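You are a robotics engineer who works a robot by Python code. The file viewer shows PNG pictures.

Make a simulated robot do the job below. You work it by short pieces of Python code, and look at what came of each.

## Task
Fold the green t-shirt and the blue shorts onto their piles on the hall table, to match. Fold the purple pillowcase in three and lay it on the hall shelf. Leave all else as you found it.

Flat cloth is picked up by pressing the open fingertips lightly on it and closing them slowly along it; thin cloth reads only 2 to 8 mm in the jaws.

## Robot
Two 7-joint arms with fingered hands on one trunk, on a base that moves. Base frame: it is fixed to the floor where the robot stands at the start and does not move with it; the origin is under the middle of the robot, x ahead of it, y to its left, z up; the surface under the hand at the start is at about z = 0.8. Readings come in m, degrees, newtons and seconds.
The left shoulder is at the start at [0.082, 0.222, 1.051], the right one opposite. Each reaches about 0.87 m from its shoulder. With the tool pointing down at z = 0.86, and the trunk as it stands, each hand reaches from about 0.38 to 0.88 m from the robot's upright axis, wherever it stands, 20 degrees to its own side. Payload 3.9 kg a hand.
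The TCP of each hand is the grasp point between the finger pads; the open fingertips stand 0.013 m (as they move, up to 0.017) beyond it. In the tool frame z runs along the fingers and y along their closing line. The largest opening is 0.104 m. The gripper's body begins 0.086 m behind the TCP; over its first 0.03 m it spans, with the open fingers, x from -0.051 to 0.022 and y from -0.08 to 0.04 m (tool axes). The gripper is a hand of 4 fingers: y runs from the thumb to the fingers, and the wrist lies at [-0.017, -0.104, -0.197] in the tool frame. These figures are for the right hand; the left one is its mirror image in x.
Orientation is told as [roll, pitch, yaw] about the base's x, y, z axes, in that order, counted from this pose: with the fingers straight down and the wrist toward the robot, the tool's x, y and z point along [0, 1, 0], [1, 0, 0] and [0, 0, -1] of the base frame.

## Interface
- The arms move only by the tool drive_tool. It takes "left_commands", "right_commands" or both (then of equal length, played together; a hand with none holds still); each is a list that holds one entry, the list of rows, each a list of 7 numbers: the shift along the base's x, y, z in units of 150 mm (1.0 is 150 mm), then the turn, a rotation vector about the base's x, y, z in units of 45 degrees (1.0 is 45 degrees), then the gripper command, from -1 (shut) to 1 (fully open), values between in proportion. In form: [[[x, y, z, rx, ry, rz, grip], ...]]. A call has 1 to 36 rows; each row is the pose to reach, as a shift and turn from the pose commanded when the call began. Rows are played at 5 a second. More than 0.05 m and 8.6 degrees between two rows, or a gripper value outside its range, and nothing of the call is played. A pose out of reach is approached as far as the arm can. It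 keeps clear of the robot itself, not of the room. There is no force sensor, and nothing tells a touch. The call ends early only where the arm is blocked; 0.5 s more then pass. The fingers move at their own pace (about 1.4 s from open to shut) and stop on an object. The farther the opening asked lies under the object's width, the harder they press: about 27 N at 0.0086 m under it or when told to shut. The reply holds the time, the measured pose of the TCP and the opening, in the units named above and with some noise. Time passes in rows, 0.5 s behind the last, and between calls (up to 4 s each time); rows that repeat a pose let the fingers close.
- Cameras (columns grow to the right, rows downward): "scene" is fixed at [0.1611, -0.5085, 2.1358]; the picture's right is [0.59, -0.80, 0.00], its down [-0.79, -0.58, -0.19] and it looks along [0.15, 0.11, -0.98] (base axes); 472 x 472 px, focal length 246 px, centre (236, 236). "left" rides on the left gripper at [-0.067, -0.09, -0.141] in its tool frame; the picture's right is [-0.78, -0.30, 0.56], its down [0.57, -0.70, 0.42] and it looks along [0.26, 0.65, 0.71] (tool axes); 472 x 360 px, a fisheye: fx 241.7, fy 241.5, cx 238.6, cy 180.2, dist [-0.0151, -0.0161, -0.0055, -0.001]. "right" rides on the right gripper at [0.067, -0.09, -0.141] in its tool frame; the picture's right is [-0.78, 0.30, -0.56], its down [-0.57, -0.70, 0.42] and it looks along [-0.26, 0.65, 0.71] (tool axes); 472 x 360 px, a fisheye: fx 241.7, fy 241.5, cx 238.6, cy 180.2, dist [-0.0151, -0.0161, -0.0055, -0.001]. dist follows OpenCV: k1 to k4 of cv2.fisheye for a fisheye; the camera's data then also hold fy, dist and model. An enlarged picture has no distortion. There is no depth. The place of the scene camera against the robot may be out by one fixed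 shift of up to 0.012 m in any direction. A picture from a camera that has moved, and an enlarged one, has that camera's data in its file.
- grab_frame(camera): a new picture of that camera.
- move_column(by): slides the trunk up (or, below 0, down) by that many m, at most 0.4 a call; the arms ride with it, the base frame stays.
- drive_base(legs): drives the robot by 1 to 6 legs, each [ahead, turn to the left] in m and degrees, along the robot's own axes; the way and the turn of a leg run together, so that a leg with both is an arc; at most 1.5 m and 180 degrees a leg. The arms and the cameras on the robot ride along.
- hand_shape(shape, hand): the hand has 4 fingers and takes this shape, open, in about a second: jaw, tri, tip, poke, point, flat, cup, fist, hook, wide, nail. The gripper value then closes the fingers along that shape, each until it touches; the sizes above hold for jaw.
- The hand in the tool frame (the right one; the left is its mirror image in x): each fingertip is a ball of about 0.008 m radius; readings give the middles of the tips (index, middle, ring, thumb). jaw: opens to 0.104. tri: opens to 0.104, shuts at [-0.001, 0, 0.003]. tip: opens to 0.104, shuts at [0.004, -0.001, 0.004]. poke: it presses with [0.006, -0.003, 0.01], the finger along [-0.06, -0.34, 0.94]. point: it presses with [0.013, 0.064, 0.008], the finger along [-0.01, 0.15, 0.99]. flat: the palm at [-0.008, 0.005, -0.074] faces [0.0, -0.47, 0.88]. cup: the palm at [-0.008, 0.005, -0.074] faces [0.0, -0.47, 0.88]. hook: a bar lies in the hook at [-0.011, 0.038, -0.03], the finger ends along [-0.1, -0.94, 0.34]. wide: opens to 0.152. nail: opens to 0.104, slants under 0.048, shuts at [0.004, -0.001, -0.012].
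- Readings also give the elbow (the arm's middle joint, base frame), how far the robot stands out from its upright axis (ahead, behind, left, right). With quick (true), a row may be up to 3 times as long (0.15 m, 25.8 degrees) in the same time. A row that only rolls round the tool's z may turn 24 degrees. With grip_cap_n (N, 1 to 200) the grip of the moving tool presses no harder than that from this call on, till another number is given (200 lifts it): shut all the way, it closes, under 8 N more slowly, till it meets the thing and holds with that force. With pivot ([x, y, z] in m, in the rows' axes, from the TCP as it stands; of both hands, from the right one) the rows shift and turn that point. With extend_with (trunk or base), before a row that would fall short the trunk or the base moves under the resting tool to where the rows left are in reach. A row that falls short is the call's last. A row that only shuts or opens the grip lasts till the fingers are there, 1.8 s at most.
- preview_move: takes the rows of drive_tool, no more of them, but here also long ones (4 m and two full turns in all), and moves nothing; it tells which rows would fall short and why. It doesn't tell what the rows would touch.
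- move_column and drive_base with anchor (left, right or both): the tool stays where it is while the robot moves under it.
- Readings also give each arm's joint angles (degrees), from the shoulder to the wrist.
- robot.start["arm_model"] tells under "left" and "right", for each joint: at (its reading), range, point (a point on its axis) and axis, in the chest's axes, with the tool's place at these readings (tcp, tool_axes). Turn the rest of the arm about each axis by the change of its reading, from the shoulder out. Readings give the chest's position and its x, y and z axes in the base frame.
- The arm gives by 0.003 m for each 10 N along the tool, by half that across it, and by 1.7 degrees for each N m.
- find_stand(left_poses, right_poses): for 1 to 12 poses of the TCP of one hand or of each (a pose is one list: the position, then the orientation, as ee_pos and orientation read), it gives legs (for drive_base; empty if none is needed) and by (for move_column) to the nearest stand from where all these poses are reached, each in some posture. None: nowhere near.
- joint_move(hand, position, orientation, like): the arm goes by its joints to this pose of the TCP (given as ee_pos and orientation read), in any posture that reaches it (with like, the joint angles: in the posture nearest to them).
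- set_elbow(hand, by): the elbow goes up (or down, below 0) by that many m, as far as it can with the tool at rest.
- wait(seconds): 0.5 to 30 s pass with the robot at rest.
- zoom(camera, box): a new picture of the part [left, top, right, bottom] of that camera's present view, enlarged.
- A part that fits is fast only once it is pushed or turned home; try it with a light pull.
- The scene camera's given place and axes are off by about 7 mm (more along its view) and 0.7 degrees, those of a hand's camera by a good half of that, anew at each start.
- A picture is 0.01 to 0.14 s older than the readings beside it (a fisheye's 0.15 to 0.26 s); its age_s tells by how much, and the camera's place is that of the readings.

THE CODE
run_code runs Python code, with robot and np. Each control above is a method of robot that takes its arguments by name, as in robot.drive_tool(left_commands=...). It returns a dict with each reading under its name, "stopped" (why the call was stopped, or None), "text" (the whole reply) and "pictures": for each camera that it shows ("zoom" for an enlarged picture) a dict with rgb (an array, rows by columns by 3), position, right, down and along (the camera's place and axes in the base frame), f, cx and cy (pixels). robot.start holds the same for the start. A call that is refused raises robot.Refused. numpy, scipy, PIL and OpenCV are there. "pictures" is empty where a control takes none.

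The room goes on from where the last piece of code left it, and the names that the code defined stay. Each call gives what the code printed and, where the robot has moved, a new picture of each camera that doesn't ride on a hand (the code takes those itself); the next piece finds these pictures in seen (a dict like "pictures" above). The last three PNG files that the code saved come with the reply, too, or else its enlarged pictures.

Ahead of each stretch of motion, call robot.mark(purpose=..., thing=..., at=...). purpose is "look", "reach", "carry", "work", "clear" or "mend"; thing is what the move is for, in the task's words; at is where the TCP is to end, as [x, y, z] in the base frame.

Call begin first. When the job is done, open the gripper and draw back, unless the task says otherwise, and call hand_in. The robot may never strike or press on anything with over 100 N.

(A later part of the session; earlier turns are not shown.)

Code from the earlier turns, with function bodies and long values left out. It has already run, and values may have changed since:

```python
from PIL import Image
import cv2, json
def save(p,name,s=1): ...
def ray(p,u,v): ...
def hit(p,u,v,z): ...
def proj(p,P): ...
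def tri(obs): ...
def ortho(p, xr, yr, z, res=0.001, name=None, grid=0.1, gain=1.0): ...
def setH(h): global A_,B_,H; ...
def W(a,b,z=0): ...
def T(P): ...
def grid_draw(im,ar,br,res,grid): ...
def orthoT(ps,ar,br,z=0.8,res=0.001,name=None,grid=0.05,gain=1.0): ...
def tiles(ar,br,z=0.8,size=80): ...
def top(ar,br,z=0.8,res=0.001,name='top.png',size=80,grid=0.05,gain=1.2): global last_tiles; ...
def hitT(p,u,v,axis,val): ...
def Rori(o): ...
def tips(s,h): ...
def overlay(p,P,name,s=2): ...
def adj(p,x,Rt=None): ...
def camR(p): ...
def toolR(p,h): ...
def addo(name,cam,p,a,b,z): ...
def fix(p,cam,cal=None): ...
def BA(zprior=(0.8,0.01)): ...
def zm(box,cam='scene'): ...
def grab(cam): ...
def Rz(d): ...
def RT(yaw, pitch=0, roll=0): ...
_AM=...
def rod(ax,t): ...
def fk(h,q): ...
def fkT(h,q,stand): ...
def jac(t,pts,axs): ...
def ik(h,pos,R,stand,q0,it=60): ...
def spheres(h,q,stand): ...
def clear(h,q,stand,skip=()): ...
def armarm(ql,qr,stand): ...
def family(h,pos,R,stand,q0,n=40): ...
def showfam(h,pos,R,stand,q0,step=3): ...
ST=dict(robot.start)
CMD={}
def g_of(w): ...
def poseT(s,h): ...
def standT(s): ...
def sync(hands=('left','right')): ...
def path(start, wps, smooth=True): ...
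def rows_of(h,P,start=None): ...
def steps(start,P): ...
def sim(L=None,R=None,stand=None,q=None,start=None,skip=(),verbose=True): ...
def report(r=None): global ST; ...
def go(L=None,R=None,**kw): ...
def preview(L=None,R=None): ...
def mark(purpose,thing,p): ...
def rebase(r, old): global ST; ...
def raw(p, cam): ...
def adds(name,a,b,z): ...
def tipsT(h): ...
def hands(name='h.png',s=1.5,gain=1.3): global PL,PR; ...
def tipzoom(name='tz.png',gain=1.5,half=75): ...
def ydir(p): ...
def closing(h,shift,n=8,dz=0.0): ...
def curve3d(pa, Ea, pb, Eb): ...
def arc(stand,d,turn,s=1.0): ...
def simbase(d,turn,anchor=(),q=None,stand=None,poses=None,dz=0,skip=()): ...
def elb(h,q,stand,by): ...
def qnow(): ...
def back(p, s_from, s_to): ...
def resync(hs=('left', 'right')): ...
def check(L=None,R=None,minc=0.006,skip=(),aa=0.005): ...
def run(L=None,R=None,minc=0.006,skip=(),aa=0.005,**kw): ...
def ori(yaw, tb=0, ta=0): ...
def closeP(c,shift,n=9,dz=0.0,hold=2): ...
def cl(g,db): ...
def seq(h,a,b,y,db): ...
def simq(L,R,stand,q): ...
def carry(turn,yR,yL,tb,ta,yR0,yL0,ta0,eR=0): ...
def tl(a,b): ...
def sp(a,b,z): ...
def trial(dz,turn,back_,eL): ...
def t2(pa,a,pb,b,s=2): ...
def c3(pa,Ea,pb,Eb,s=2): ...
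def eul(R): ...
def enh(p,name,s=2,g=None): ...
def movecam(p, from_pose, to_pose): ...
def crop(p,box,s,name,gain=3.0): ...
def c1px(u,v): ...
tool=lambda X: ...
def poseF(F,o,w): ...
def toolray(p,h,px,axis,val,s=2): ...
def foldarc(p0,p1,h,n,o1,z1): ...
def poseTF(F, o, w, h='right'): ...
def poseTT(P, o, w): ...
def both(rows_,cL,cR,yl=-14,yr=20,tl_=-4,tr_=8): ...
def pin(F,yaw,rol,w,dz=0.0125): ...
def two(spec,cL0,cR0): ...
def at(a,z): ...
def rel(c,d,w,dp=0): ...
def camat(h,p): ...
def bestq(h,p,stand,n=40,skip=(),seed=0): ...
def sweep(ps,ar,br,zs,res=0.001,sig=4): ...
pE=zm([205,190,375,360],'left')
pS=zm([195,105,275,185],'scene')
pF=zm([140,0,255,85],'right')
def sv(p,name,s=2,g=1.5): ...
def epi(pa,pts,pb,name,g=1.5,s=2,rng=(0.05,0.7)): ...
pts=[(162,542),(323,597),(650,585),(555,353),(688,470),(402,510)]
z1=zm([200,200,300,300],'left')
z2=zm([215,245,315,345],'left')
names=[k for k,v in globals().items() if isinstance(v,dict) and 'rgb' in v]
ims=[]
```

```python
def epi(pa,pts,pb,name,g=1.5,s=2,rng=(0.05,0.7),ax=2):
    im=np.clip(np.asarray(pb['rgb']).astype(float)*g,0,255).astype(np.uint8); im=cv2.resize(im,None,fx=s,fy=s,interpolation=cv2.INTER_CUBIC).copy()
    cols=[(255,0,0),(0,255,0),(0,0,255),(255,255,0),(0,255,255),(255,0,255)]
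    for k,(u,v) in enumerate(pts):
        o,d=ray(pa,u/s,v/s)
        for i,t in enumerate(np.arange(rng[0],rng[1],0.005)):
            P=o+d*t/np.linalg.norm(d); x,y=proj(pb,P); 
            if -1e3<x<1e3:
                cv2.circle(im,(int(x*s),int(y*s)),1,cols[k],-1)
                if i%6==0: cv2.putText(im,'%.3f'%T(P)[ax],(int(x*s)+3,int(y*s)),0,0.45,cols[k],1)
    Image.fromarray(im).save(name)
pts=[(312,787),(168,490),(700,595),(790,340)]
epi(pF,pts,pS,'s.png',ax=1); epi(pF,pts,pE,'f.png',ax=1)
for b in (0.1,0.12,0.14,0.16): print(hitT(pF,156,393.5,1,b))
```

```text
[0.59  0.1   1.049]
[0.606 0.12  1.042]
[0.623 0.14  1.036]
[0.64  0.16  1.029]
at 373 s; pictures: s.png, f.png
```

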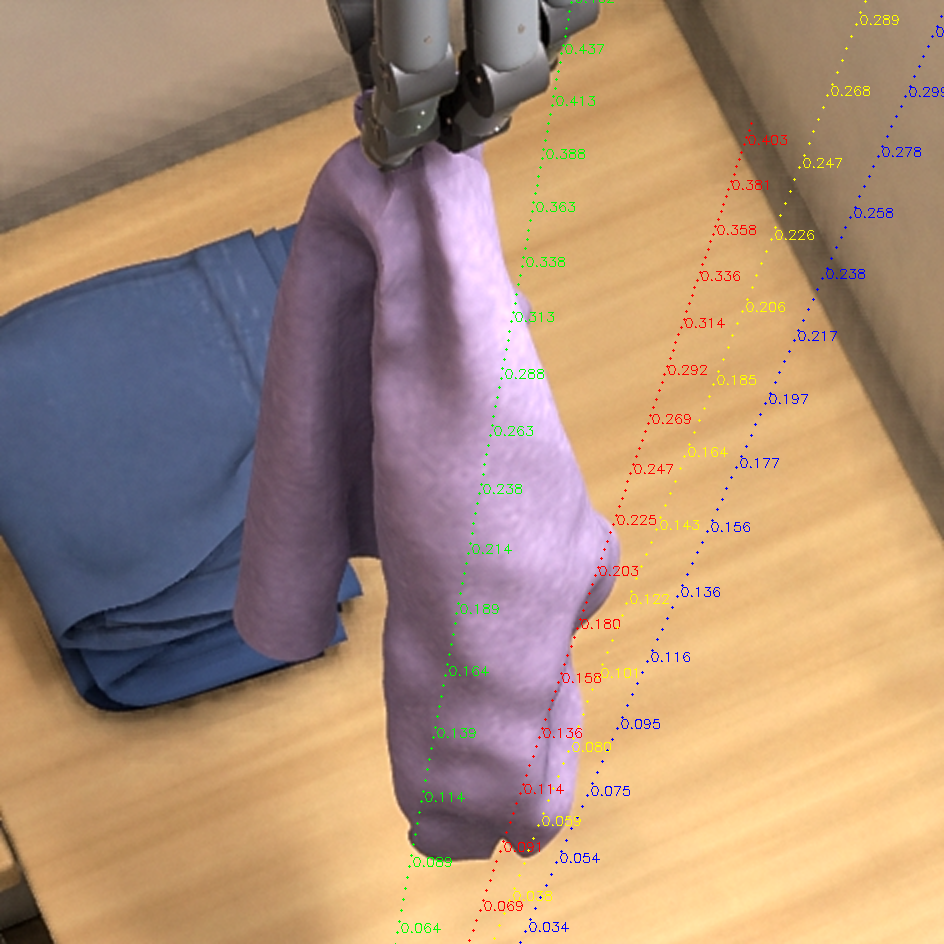

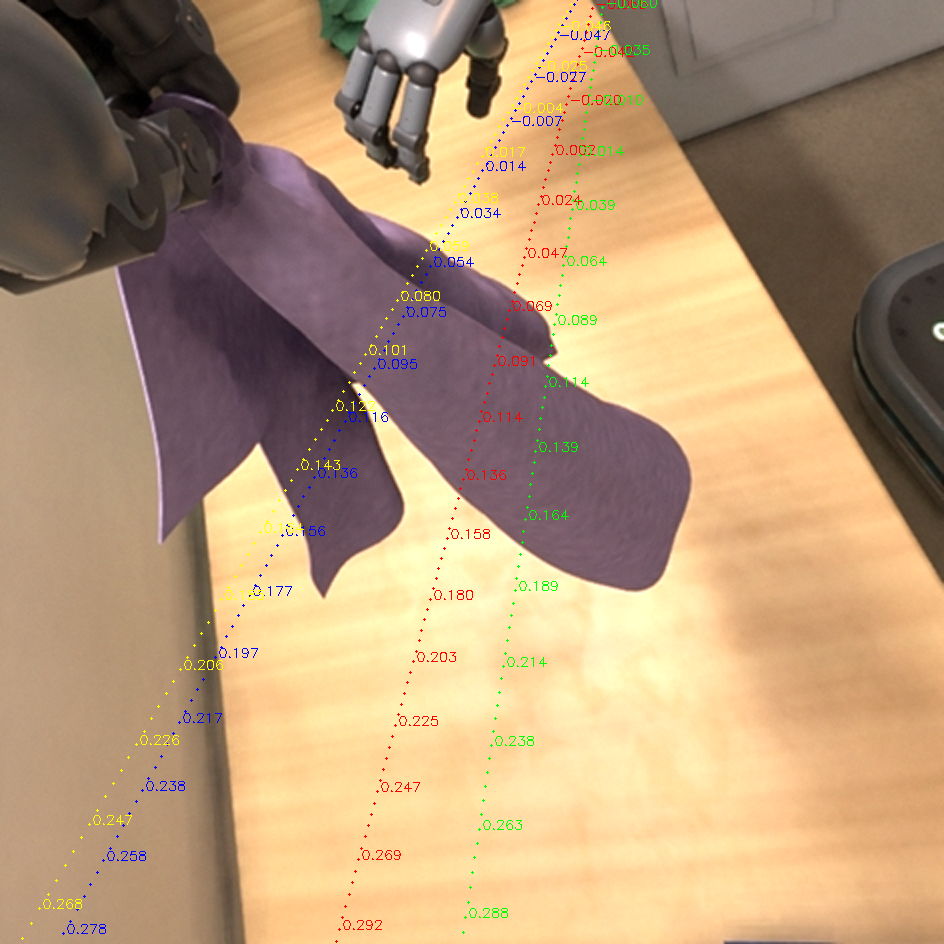

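```python
stand=standT(ST); print(stand, np.round(ST['left_joint angles']), np.round(ST['right_joint angles']))
print(_AM['right'][3].T)
for z in (1.07,1.17):
  for yaw in (-30,-10,10,30):
    for rol in (50,70,90):
        tgt=[0.57,0.09,z,yaw,0,rol,0.07]
        Rr=path(CMD['right'],[(18,tgt)])
        q=np.array(ST['right_joint angles']); em=0
        for p in Rr:
            q,e=ik('right',p[:3],RT(*p[3:6]),stand,q); em=max(em,e)
        rg=_AM['right'][3]; m=np.minimum(q-rg[:,0],rg[:,1]-q)
        print(z,yaw,rol,'err %.3f'%em,np.round(q).astype(int),round(m.min()),clear('right',q,stand,('heaps',)),np.round(fkT('right',q,stand)[2][3],2))
```

```text
(np.float64(0.036338831238272015), np.float64(0.02658456966430688), np.float64(7.028318167315104), np.float64(1.4824)) [ 63.  46. -28.  94. 108. -89. -27.] [-12.  22. -20. 109.  27. -30. -13.]
[[ -66.  -23. -147.    2. -164. -115. -172.]
 [ 170.  147.  147.  144.  164.  115.  172.]]
1.07 -30 50 err 0.000 [-19 -20 -25  96 -36 -29  77] 3 (0.21, 'hand-shelf') [ 0.07 -0.08  1.22]
1.07 -30 70 err 0.000 [-21 -20 -21  95  -4  -8  57] 3 (0.212, 'hand-shelf') [ 0.06 -0.08  1.22]
1.07 -30 90 err 0.000 [ -5  14 -39  94  77  24  23] 37 (0.206, 'upper-handle') [ 0.14 -0.24  1.19]
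1.07 -10 50 err 0.000 [-13 -19 -15 103   8 -42  29] 4 (0.188, 'hand-shelf') [ 0.09 -0.09  1.21]
1.07 -10 70 err 0.000 [-12  -9 -14 101  45 -31  19] 14 (0.185, 'hand-shelf') [ 0.1  -0.14  1.19]
1.07 -10 90 err 0.000 [ -9  -5  -6  90  97 -33 -15] 18 (0.196, 'hand-shelf') [ 0.12 -0.16  1.19]
1.07 10 50 err 0.000 [ -1   0 -16 101  36 -52  21] 23 (0.149, 'hand-shelf') [ 0.16 -0.18  1.19]
1.07 10 70 err 0.000 [  0   7 -13  94  70 -44   9] 30 (0.136, 'hand-shelf') [ 0.17 -0.21  1.19]
1.07 10 90 err 0.000 [  4   5  -7  78 103 -50 -11] 28 (0.124, 'wrist-shelf') [ 0.19 -0.2   1.19]
1.07 30 50 err 0.000 [ 12  14 -19  91  63 -58   7] 37 (0.085, 'wrist-shelf') [ 0.23 -0.23  1.21]
1.07 30 70 err 0.000 [ 16  15 -16  78  91 -59  -4] 38 (0.064, 'wrist-shelf') [ 0.25 -0.23  1.22]
1.07 30 90 err 0.000 [ 22  12 -11  55 112 -69 -16] 35 (0.048, 'wrist-shelf') [ 0.28 -0.21  1.23]
1.17 -30 50 err 0.000 [-18 -20 -31 111 -33 -46  72] 3 (0.205, 'fing-shelf') [ 0.07 -0.08  1.22]
1.17 -30 70 err 0.000 [-24 -20 -28 110 -17 -22  68] 3 (0.204, 'hand-shelf') [ 0.04 -0.08  1.22]
1.17 -30 90 err 0.000 [-24 -17 -22 111  47 -11  21] 6 (0.203, 'hand-shelf') [ 0.04 -0.1   1.22]
1.17 -10 50 err 0.000 [-11 -20 -20 116   0 -56  38] 3 (0.187, 'hand-shelf') [ 0.1  -0.08  1.21]
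1.17 -10 70 err 0.000 [-14 -14 -16 116  28 -43  32] 9 (0.177, 'hand-shelf') [ 0.09 -0.11  1.2 ]
1.17 -10 90 err 0.000 [-14  -6 -13 110  68 -31  16] 17 (0.177, 'hand-shelf') [ 0.09 -0.15  1.19]
1.17 10 50 err 0.000 [  2  -1 -16 114  30 -65  31] 22 (0.162, 'hand-shelf') [ 0.17 -0.17  1.19]
1.17 10 70 err 0.000 [ -1   5 -12 110  57 -53  26] 28 (0.135, 'hand-shelf') [ 0.16 -0.2   1.19]
1.17 10 90 err 0.000 [ -1   6  -9 101  88 -47  12] 29 (0.129, 'hand-shelf') [ 0.16 -0.21  1.19]
1.17 30 50 err 0.000 [ 14  14 -16 105  59 -68  20] 37 (0.119, 'wrist-shelf') [ 0.24 -0.23  1.21]
1.17 30 70 err 0.000 [ 14  17 -13  96  83 -63  14] 40 (0.067, 'wrist-shelf') [ 0.24 -0.25  1.21]
1.17 30 90 err 0.000 [ 15  15 -11  83 105 -63   5] 38 (0.055, 'wrist-shelf') [ 0.25 -0.24  1.21]
at 373 s; pictures: none, as the robot has not moved
```

```python
pre=[0.605,-0.035,1.085,20,0,70,0.075]
Rr=path(CMD['right'],[(12,pre)])
sim(None,Rr,skip=('heaps',))
mark('reach','purple pillowcase',pre)
run(None,Rr,skip=('heaps',))
robot.wait(seconds=0.5) if False else None
hands('h.png',1.5,1.4)
```

```text
right n 12 step (0.011, 9.0) err 0.0001 clear (0.032, 'hand-shelf', 9) marg (35, 'j4', 0) q [ 11  25  -7  81  98 -60  -4] elb [ 0.23 -0.29  1.23]
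  arm-arm (0.333, 'upper-upper', 0)
  right n 12 step (0.011, 9.0) err 0.0001 clear (0.032, 'hand-shelf', 9) marg (35, 'j4', 0) q [ 11  25  -7  81  98 -60  -4] elb [ 0.23 -0.29  1.23]
  arm-arm (0.333, 'upper-upper', 0)
Traceback (most recent call last):
  File "code213", line 5, in <module>
    run(None,Rr,skip=('heaps',))
    ~~~^^^^^^^^^^^^^^^^^^^^^^^^^
  File "code49", line 17, in run
    return go(L,R,**kw)
  File "code11", line 73, in go
    r=robot.drive_tool(**a,**kw)
Refused: row 6 steps farther than a row can; nothing moved
at 373 s; pictures: scene
```

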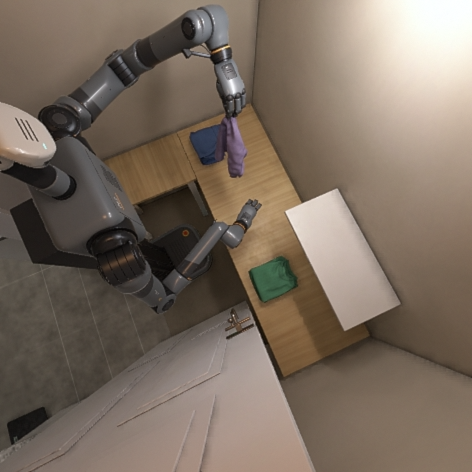

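```python
pre=[0.595,-0.03,1.085,16,0,70,0.075]
Rr=path(CMD['right'],[(14,pre)])
mark('reach','purple pillowcase',pre)
run(None,Rr,skip=('heaps',))
hands('h.png',1.5,1.4)
```

```text
right n 14 step (0.009, 7.7) err 0.0001 clear (0.047, 'hand-shelf', 10) marg (35, 'j4', 0) q [  6  23  -6  88  94 -56   0] elb [ 0.21 -0.29  1.22]
  arm-arm (0.333, 'upper-upper', 0)
t 376.1 stand [0.036 0.027 7.028 1.482]
  left [0.5805 0.1502 1.4227] [-80.6  -8.6  -7.8] dev [0.5 0.2 2.7] w 0.0024 q [ 63  46 -28  94 108 -89 -27] elb [0.32 0.43 1.44] (0.134, 'upper-lwall')
  right [ 0.5942 -0.0287  1.0898] [15.5 -0.2 70.4] dev [-0.8  1.3  4.8] w 0.0756 q [  6  23  -6  88  94 -55   0] elb [ 0.21 -0.29  1.21] (0.05, 'hand-shelf')
at 376 s; pictures: scene, h.png
```

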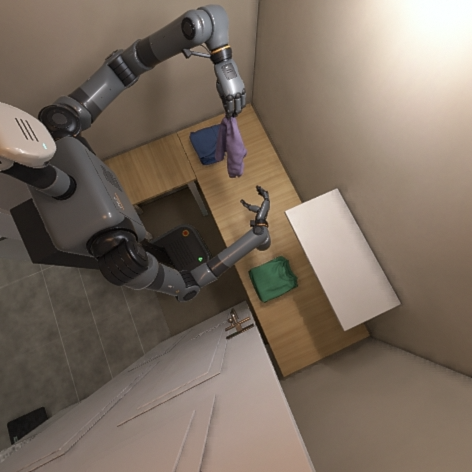

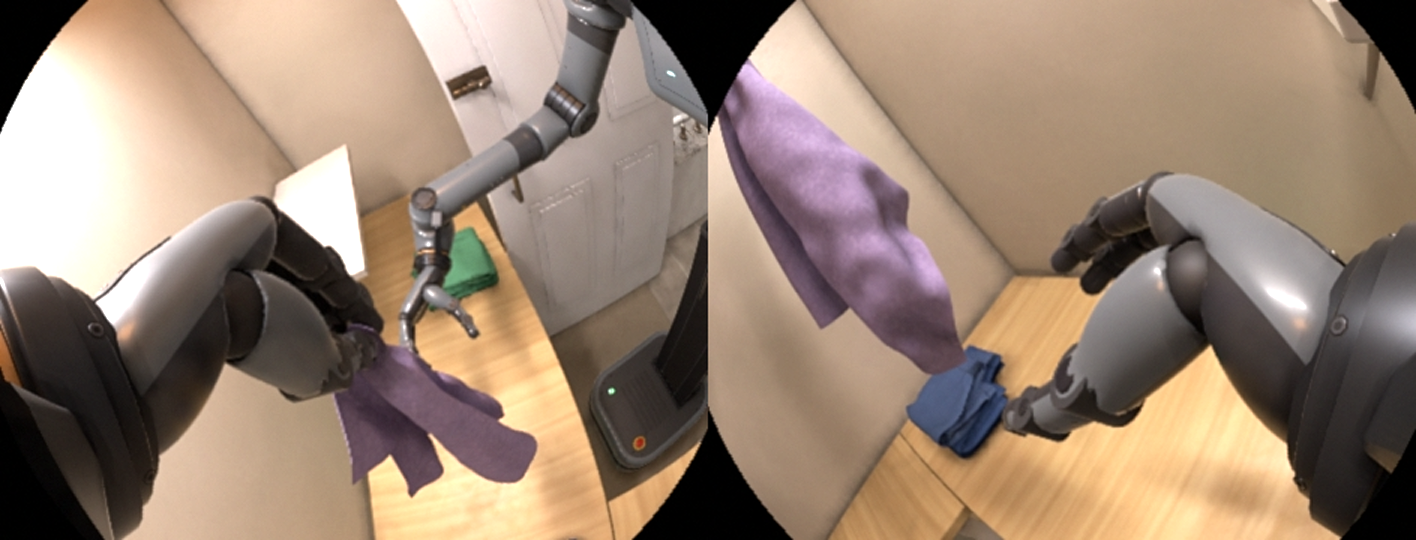

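```python
pG=zm([90,160,190,260],'right'); sv(pG,'g.png',2,1.6)
pG2=zm([0,30,230,260],'right'); sv(pG2,'g2.png',2,1.5)
pts=[(312,787),(168,490),(700,595),(790,340)]
epi(pF,pts,pG,'f.png',ax=1)
```

```text
at 376 s; pictures: g.png, g2.png, f.png
```

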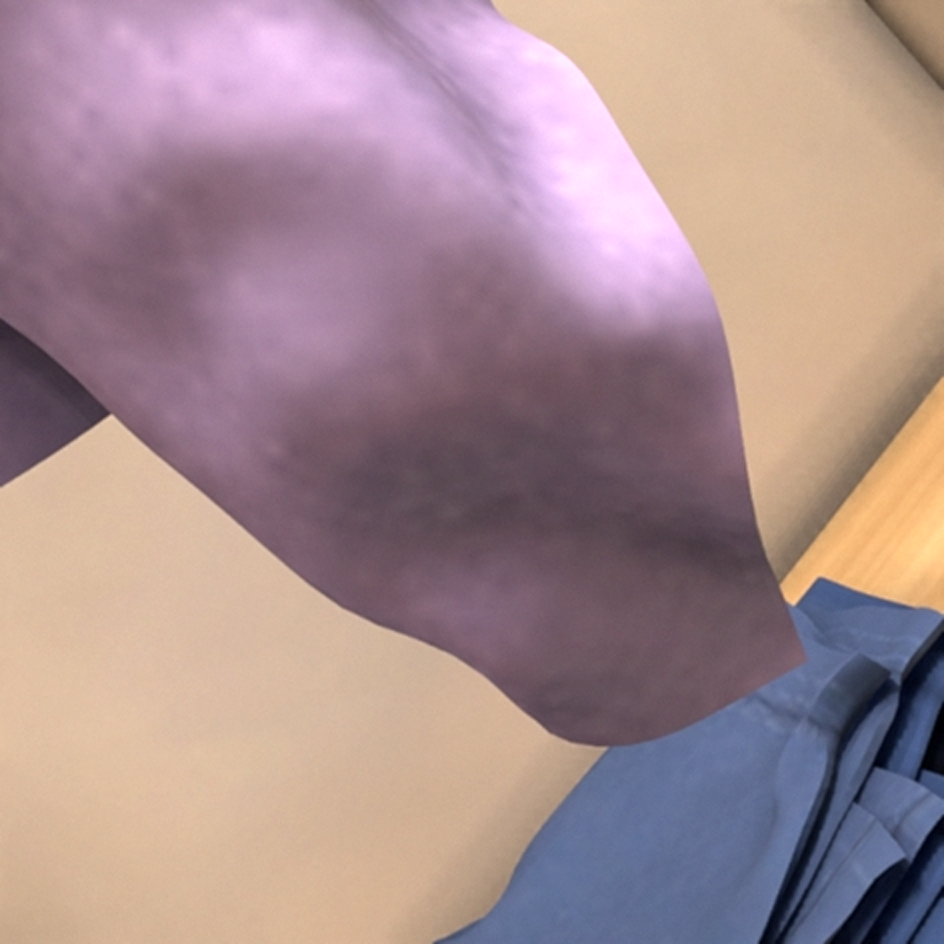

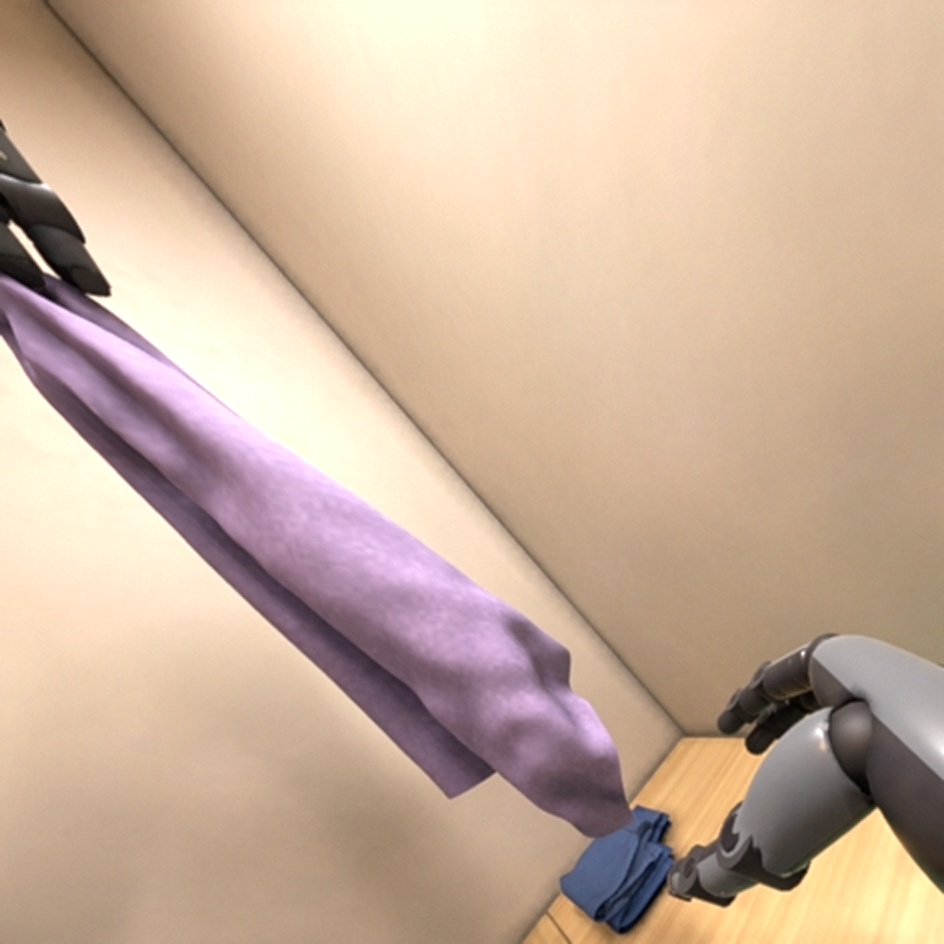

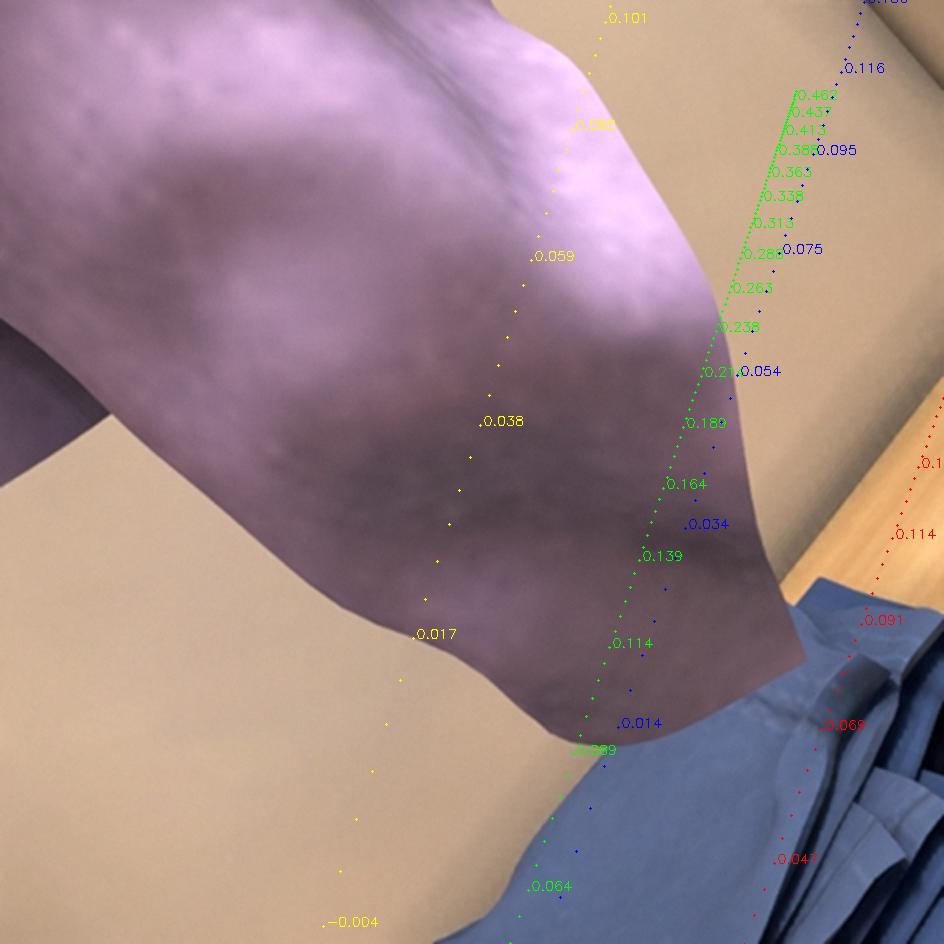

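```python
print(t2(pF,(312,787),pG,(805,657)), t2(pG,(805,657),pS,(492,856)), t2(pF,(700,595),pG,(722,330)))
g=[0.578,0.080,1.080,26,0,68,0.075]
Rr=path(CMD['right'],[(7,g)])
sim(None,Rr,skip=('heaps',))
```

```text
(array([0.573, 0.082, 1.058]), 0.0031) (array([0.575, 0.088, 1.059]), 0.0023) (array([0.595, 0.061, 1.111]), 0.0019)
  right n 7 step (0.024, 2.2) err 0.0003 clear (0.05, 'hand-shelf', 0) marg (41, 'j2', 5) q [ 13  18 -17  84  88 -55   1] elb [ 0.24 -0.25  1.21]
  arm-arm (0.292, 'fing-cam', 6)
at 376 s; pictures: none, as the robot has not moved
```

```python
g=[0.575,0.083,1.080,26,0,68,0.075]
Rr=path(CMD['right'],[(7,g)])
mark('reach','purple pillowcase',g)
run(None,Rr,skip=('heaps',))
hands('h.png',1.5,1.4)
pG=zm([170,150,310,290],'right'); sv(pG,'g.png',2,1.6)
print(tipsT('right'))
```

```text
right n 7 step (0.024, 2.2) err 0.0003 clear (0.05, 'hand-shelf', 0) marg (40, 'j2', 6) q [ 13  17 -17  84  88 -54   1] elb [ 0.24 -0.25  1.21]
  arm-arm (0.291, 'fing-cam', 6)
t 377.9 stand [0.036 0.027 7.028 1.482]
  left [0.5804 0.1504 1.4227] [-80.6  -8.6  -7.8] dev [0.4 0.4 2.7] w 0.0024 q [ 63  46 -28  94 108 -89 -27] elb [0.32 0.43 1.44] (0.134, 'upper-lwall')
  right [0.5733 0.0854 1.0823] [25.6 -0.4 68.6] dev [-1.7  2.4  2.3] w 0.0756 q [ 13  17 -16  84  88 -54   1] elb [ 0.24 -0.25  1.21] (0.071, 'wrist-shelf')
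[[0.6104 0.1112 1.0914]
 [0.6135 0.1046 1.0705]
 [0.6191 0.0942 1.0519]
 [0.5301 0.0673 1.0814]]
at 378 s; pictures: scene, h.png, g.png
```

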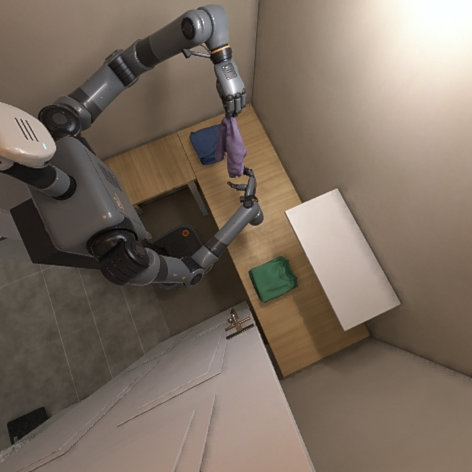

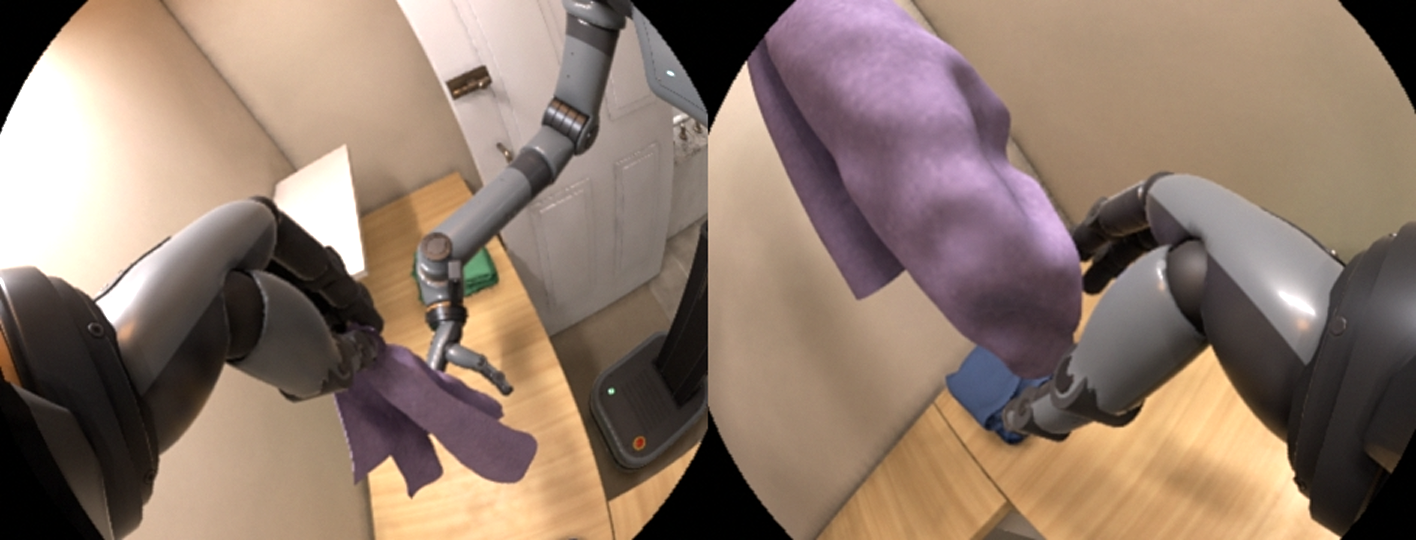

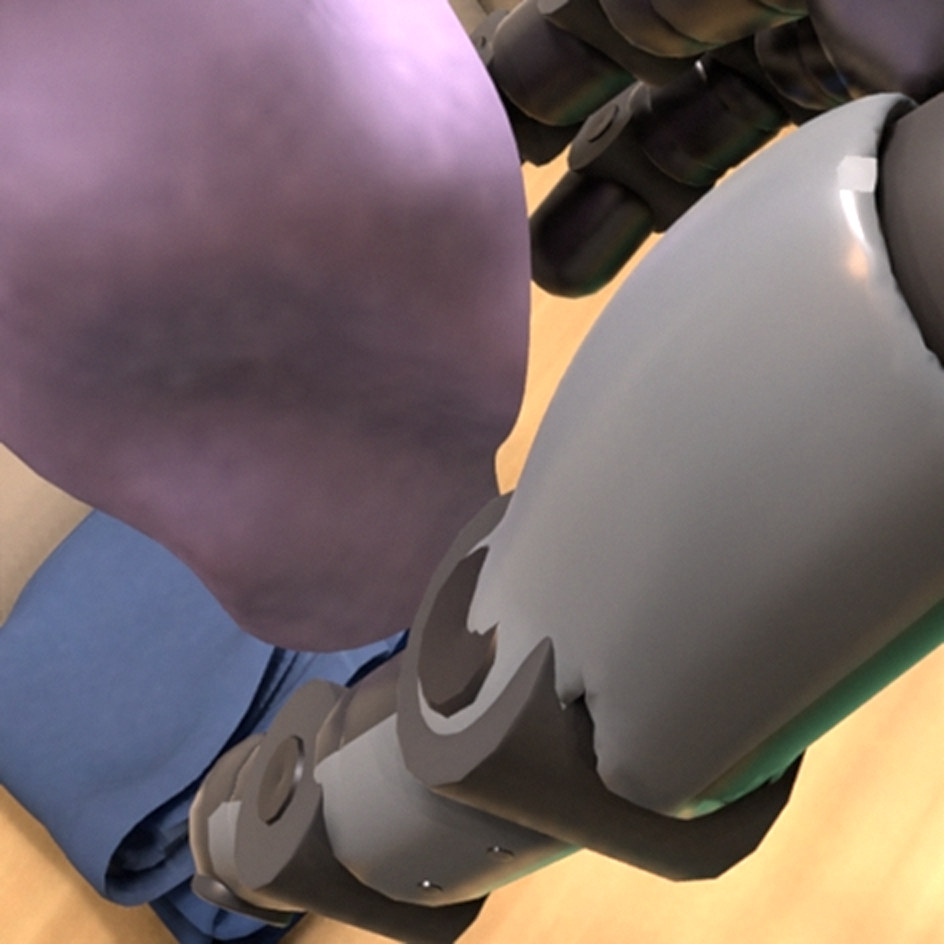

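```python
c=CMD['right'].copy(); e=c.copy(); e[2]+=0.002; e[6]=0
Rr=np.vstack([path(c,[(6,e)],smooth=False),e,e])
run(None,Rr,skip=('heaps',),grip_cap_n=20)
hands('h.png',1.5,1.4)
pG=zm([180,170,300,290],'right'); sv(pG,'g.png',2,1.8)
print(tipsT('right'))
```

```text
right n 8 step (0.0, 0.0) err 0.0000 clear (0.069, 'wrist-shelf', 0) marg (40, 'j2', 0) q [ 13  17 -17  85  87 -55   2] elb [ 0.24 -0.25  1.21]
  arm-arm (0.29, 'fing-cam', 3)
t 382.7 stand [0.037 0.027 7.028 1.482]
  left [0.5806 0.1502 1.4226] [-80.6  -8.6  -7.8] dev [0.6 0.2 2.6] w 0.0024 q [ 63  46 -28  94 108 -89 -27] elb [0.32 0.43 1.44] (0.134, 'upper-lwall')
  right [0.5745 0.0846 1.0852] [25.6 -0.4 68.6] dev [-0.5  1.6  3.2] w 0.0002 q [ 13  17 -16  85  88 -54   1] elb [ 0.24 -0.25  1.21] (0.07, 'wrist-shelf')
[[0.5767 0.0934 1.0892]
 [0.5792 0.0882 1.0727]
 [0.5785 0.0761 1.0575]
 [0.5649 0.0849 1.0839]]
at 385 s; pictures: scene, h.png, g.png
```

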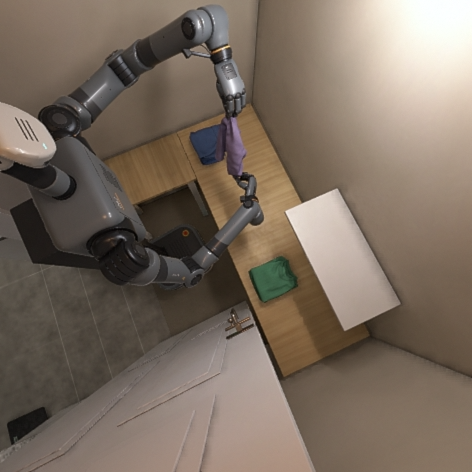

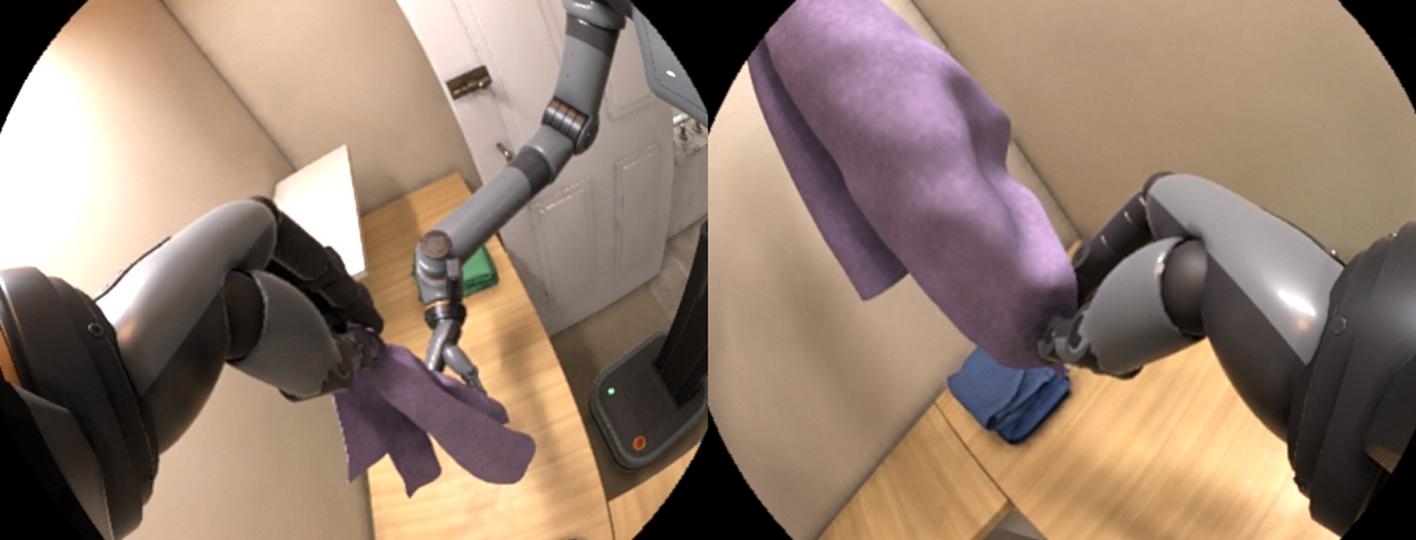

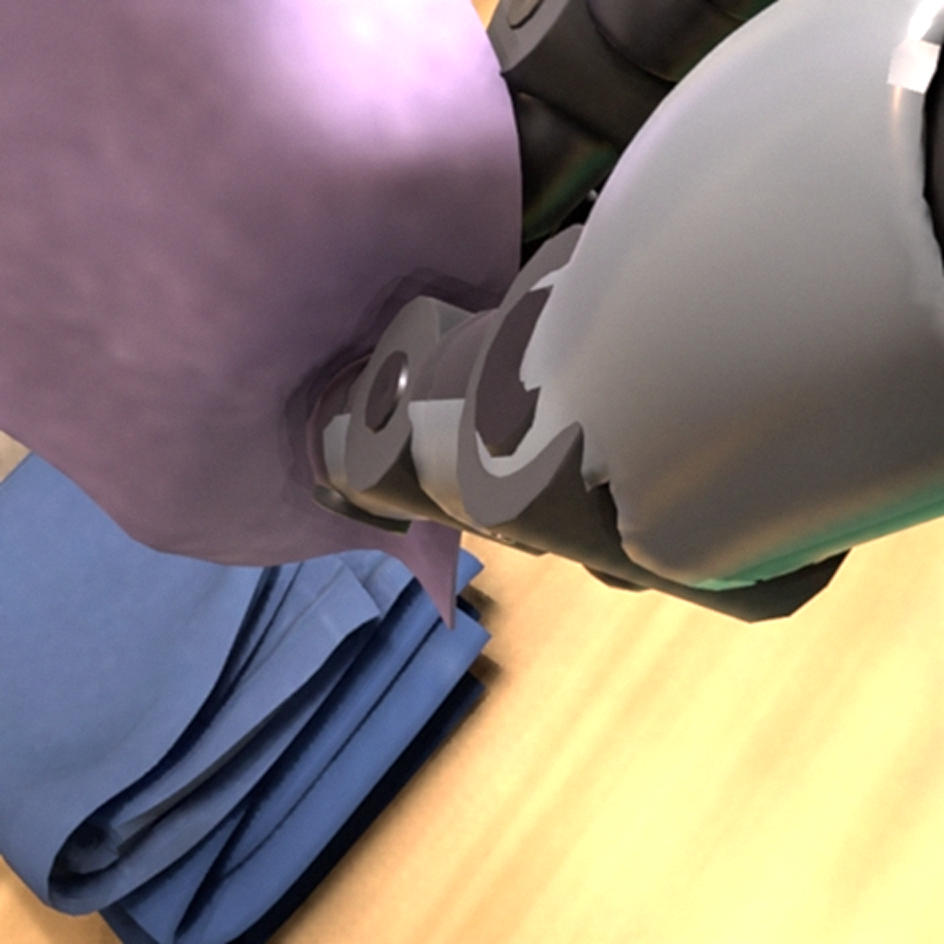

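```python
Lt=[0.58,0.245,1.27,-55,-8,-20,0]; Rt=[0.57,-0.035,1.36,22,-10,30,0]
Lr=path(CMD['left'],[(14,Lt)]); Rr=path(CMD['right'],[(6,[0.573,0.02,1.19,25,-3,55,0]),(8,Rt)])
print(np.round(np.linalg.norm(Lr[:,:3]-Rr[:,:3],axis=1),3))
q=sim(Lr,Rr,skip=('heaps',))
Lt2=[0.58,0.25,1.17,-18,0,-68,0.075]; Rt2=[0.56,0.0,1.50,20,-25,20,0]
L2=path(Lt,[(5,[0.58,0.26,1.26,-50,-6,-24,0.06]),(11,Lt2)]); R2=path(Rt,[(16,Rt2)])
q2=sim(L2,R2,q=q,start={'left':np.array(Lt),'right':np.array(Rt)},skip=('heaps',))
```

```text
[0.338 0.322 0.299 0.276 0.255 0.239 0.229 0.225 0.23  0.242 0.259 0.277
 0.289 0.294]
  left n 14 step (0.019, 2.8) err 0.0003 clear (0.083, 'upper-lwall', 12) marg (27, 'j6', 0) q [ 40  55 -26  98 104 -74 -22] elb [0.24 0.48 1.38]
  right n 14 step (0.03, 4.4) err 0.0002 clear (0.026, 'upper-knob', 13) marg (10, 'j4', 12) q [ 18  46  -6 134  61 -74  42] elb [ 0.27 -0.37  1.3 ]
  arm-arm (0.188, 'fing-fing', 7)
  left n 16 step (0.012, 6.8) err 0.0003 clear (0.08, 'upper-lwall', 3) marg (41, 'j6', 0) q [ 24  45 -21  80 120 -63  -4] elb [0.19 0.46 1.3 ]
  right n 16 step (0.013, 1.7) err 0.0003 clear (0.026, 'upper-knob', 0) marg (3, 'j4', 13) q [ 38  49 -10 141  50 -81  55] elb [ 0.34 -0.36  1.36]
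  arm-arm (0.249, 'fing-fing', 0)
at 385 s; pictures: none, as the robot has not moved
```

```python
Lt=[0.60,0.30,1.27,-50,-8,-20,0]; Rt=[0.61,0.03,1.36,15,-10,25,0]
Lr=path(CMD['left'],[(14,Lt)]); Rr=path(CMD['right'],[(6,[0.59,0.035,1.19,20,-3,50,0]),(8,Rt)])
print(np.round(np.linalg.norm(Lr[:,:3]-Rr[:,:3],axis=1),3))
q=sim(Lr,Rr,skip=('heaps',))
for Rt2 in ([0.63,0.06,1.50,15,-20,10,0],[0.63,0.06,1.50,15,-35,15,0],[0.63,0.06,1.56,15,-35,15,0]):
    Lt2=[0.62,0.28,1.17,-14,0,-68,0.075]
    L2=path(Lt,[(5,[0.605,0.31,1.26,-46,-6,-24,0.06]),(11,Lt2)]); R2=path(Rt,[(16,Rt2)])
    q2=sim(L2,R2,q=q,start={'left':np.array(Lt),'right':np.array(Rt)},skip=('heaps',))
```

```text
[0.338 0.322 0.301 0.278 0.259 0.244 0.233 0.227 0.229 0.239 0.254 0.269
 0.28  0.285]
  left n 14 step (0.023, 3.3) err 0.0002 clear (0.077, 'upper-lwall', 13) marg (27, 'j6', 0) q [ 40  57 -24  90 105 -76 -25] elb [0.23 0.49 1.38]
  right n 14 step (0.028, 4.5) err 0.0002 clear (0.069, 'wrist-shelf', 0) marg (17, 'j4', 12) q [ 31  36 -21 127  40 -80  53] elb [ 0.33 -0.31  1.29]
  arm-arm (0.189, 'fing-fing', 8)
  left n 16 step (0.012, 6.9) err 0.0003 clear (0.078, 'upper-lwall', 0) marg (39, 'j6', 0) q [ 30  43 -20  68 120 -65  -6] elb [0.22 0.45 1.31]
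  right n 16 step (0.013, 1.7) err 0.0003 clear (0.083, 'upper-knob', 0) marg (17, 'j4', 0) q [ 58  36 -27 120  35 -94  55] elb [ 0.41 -0.26  1.39]
  arm-arm (0.241, 'fing-fing', 0)
  left n 16 step (0.012, 6.9) err 0.0003 clear (0.078, 'upper-lwall', 0) marg (39, 'j6', 0) q [ 30  43 -20  68 120 -65  -6] elb [0.22 0.45 1.31]
  right n 16 step (0.013, 2.5) err 0.0003 clear (0.082, 'upper-knob', 0) marg (15, 'j4', 6) q [ 46  36 -27 128  20 -78  55] elb [ 0.38 -0.28  1.34]
  arm-arm (0.241, 'fing-fing', 0)
  left n 16 step (0.012, 6.9) err 0.0003 clear (0.078, 'upper-lwall', 0) marg (39, 'j6', 0) q [ 30  43 -20  68 120 -65  -6] elb [0.22 0.45 1.31]
  right n 16 step (0.019, 2.5) err 0.0003 clear (0.083, 'upper-knob', 0) marg (16, 'j4', 3) q [ 55  37 -24 125  27 -83  54] elb [ 0.41 -0.27  1.38]
  arm-arm (0.241, 'fing-fing', 0)
at 385 s; pictures: none, as the robot has not moved
```

```python
Lt=[0.60,0.255,1.29,-52,-8,-22,0]; Rt=[0.615,0.015,1.45,15,-18,20,0]
Lr=path(CMD['left'],[(15,Lt)]); Rr=path(CMD['right'],[(6,[0.59,0.025,1.20,20,-3,50,0]),(9,Rt)])
print(np.round(np.linalg.norm(Lr[:,:3]-Rr[:,:3],axis=1),3))
mark('carry','purple pillowcase',Rt)
run(Lr,Rr,skip=('heaps',))
hands('h.png',1.5,1.4)
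pS=zm([170,70,290,190]); sv(pS,'s.png',2,1.3)
```

```text
[0.339 0.323 0.302 0.278 0.257 0.238 0.22  0.207 0.203 0.21  0.227 0.248
 0.268 0.283 0.289]
  left n 15 step (0.017, 2.9) err 0.0003 clear (0.088, 'upper-lwall', 13) marg (27, 'j6', 0) q [ 44  54 -26  92 105 -76 -20] elb [0.25 0.48 1.38]
  right n 15 step (0.037, 5.1) err 0.0003 clear (0.065, 'upper-knob', 9) marg (15, 'j4', 10) q [ 41  41 -18 129  41 -84  54] elb [ 0.36 -0.32  1.34]
  arm-arm (0.162, 'fing-fing', 8)
t 388.8 stand [0.036 0.027 7.023 1.481]
  left [0.5995 0.2549 1.2933] [-52.5  -8.6 -21.8] dev [-0.5 -0.1  3.3] w 0.0023 q [ 44  54 -26  92 106 -76 -21] elb [0.25 0.48 1.38] (0.087, 'upper-lwall')
  right [0.6143 0.0165 1.4532] [ 14.9 -18.5  20.4] dev [-0.7  1.5  3.2] w 0.0002 q [ 40  39 -17 129  40 -85  53] elb [ 0.36 -0.31  1.33] (0.094, 'upper-knob')
at 391 s; pictures: scene, h.png, s.png
```

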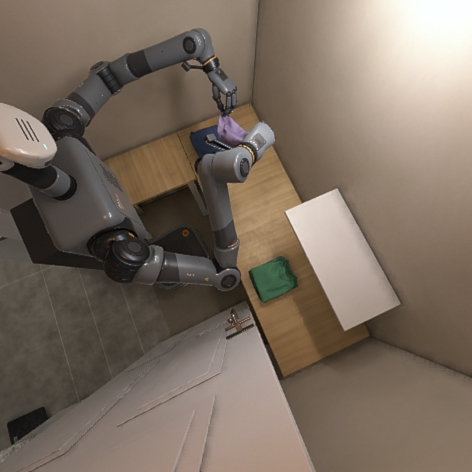

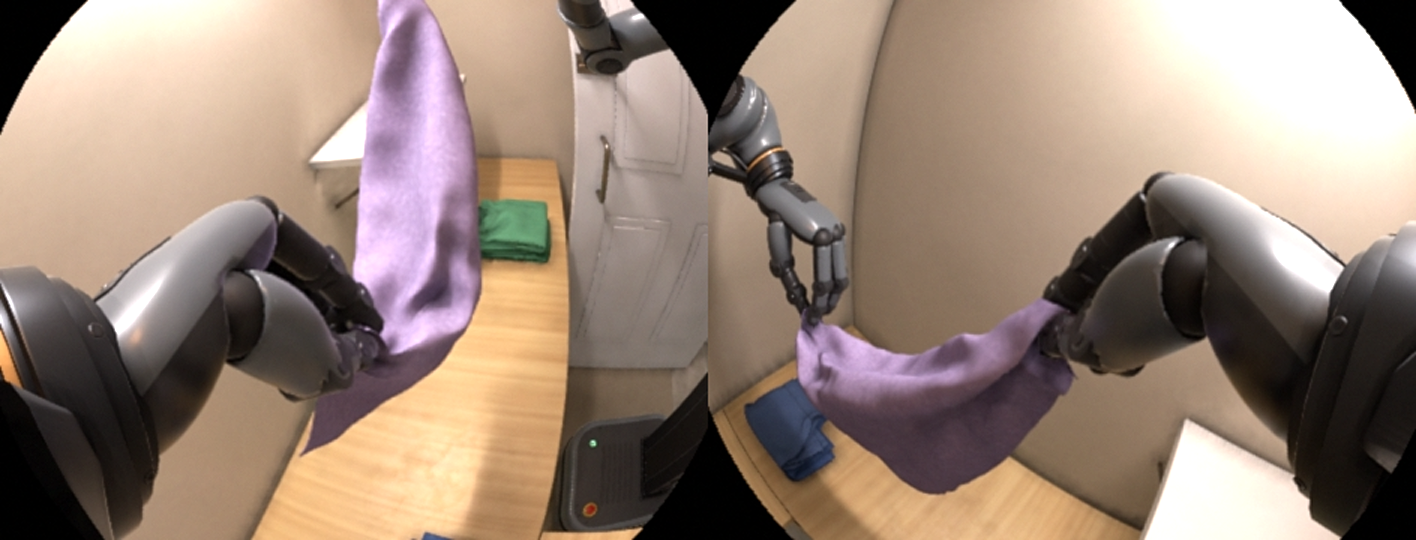

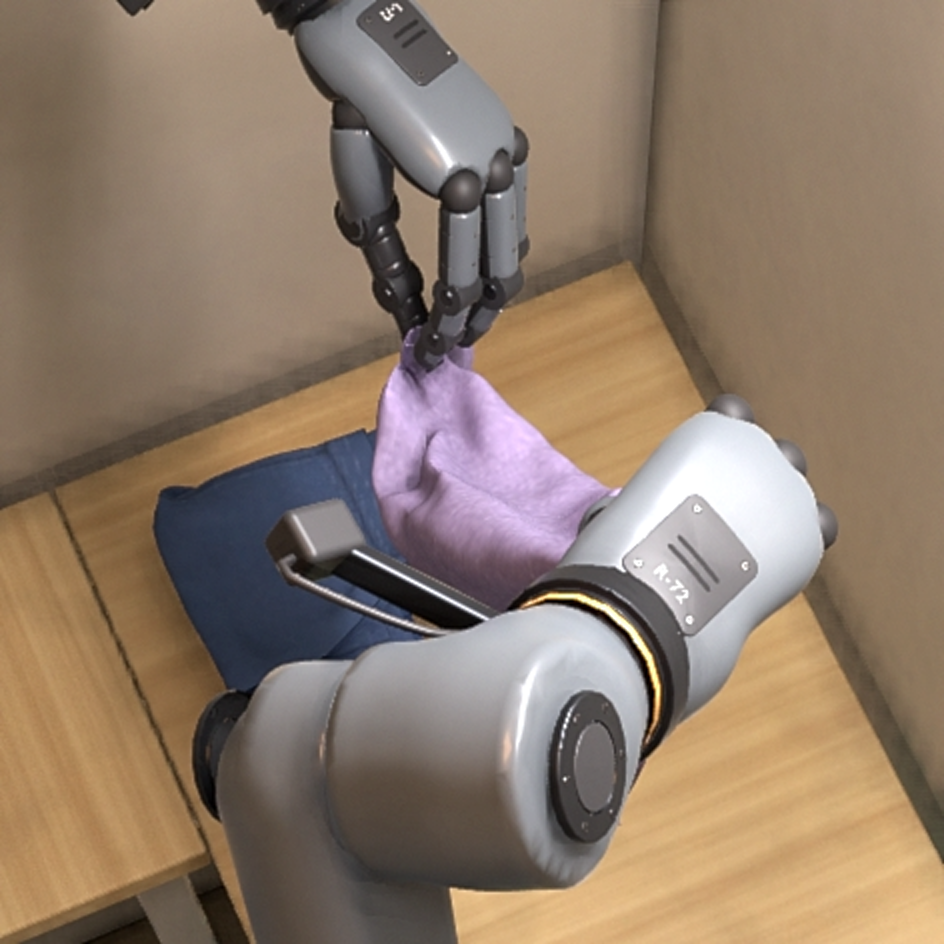

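```python
Lt2=[0.60,0.27,1.22,-14,0,-68,0.075]; Rt2=[0.62,0.04,1.48,15,-22,15,0]
c=CMD['left']
L2=path(c,[(4,[0.60,0.26,1.295,-51,-8,-23,0.05]),(4,[0.60,0.30,1.29,-42,-6,-34,0.075]),(9,Lt2)]); R2=path(CMD['right'],[(4,CMD['right']),(13,Rt2)])
mark('clear','purple pillowcase',Lt2)
run(L2,R2,skip=('heaps',))
hands('h.png',1.5,1.4)
```

```text
left n 17 step (0.014, 6.4) err 0.0003 clear (0.082, 'upper-lwall', 6) marg (36, 'j6', 6) q [ 26  50 -19  83 121 -61   3] elb [0.19 0.48 1.32]
  right n 17 step (0.005, 0.7) err 0.0000 clear (0.095, 'upper-knob', 0) marg (15, 'j4', 0) q [ 49  39 -23 127  35 -88  55] elb [ 0.39 -0.29  1.36]
  arm-arm (0.245, 'fing-fing', 0)
t 394.5 stand [0.036 0.026 7.028 1.482]
  left [0.6004 0.2701 1.2233] [-14.2  -0.6 -67.8] dev [0.4 0.1 3.3] w 0.0752 q [ 26  50 -19  83 121 -61   2] elb [0.2  0.48 1.32] (0.092, 'upper-lwall')
  right [0.6197 0.0418 1.4824] [ 15.  -22.5  15.3] dev [-0.3  1.8  2.4] w 0.0002 q [ 48  38 -23 127  34 -87  55] elb [ 0.38 -0.29  1.36] (0.127, 'upper-knob')
at 395 s; pictures: scene, h.png
```

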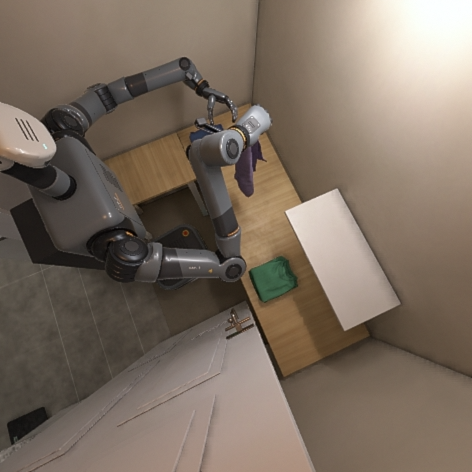

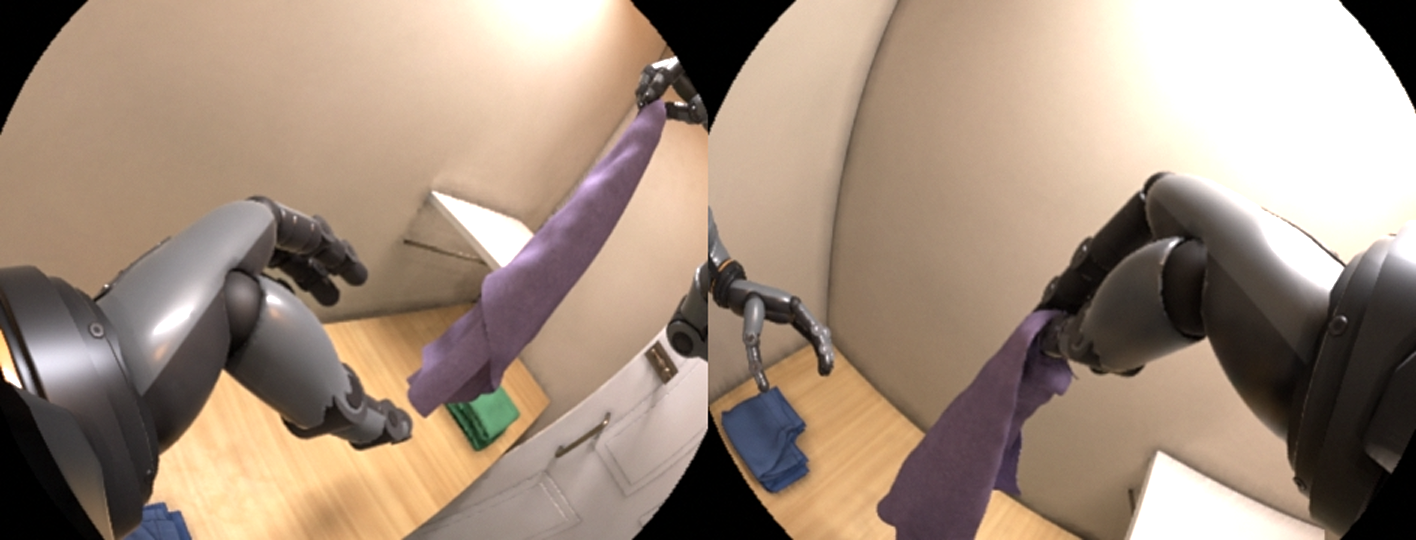

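```python
pE=zm([250,130,410,290],'left'); sv(pE,'e.png',2,1.7)
pF=zm([95,195,260,360],'right'); sv(pF,'f.png',2,1.7)
pS=zm([210,125,290,205]); sv(pS,'s.png',2,1.7)
```

```text
at 402 s; pictures: e.png, f.png, s.png
```

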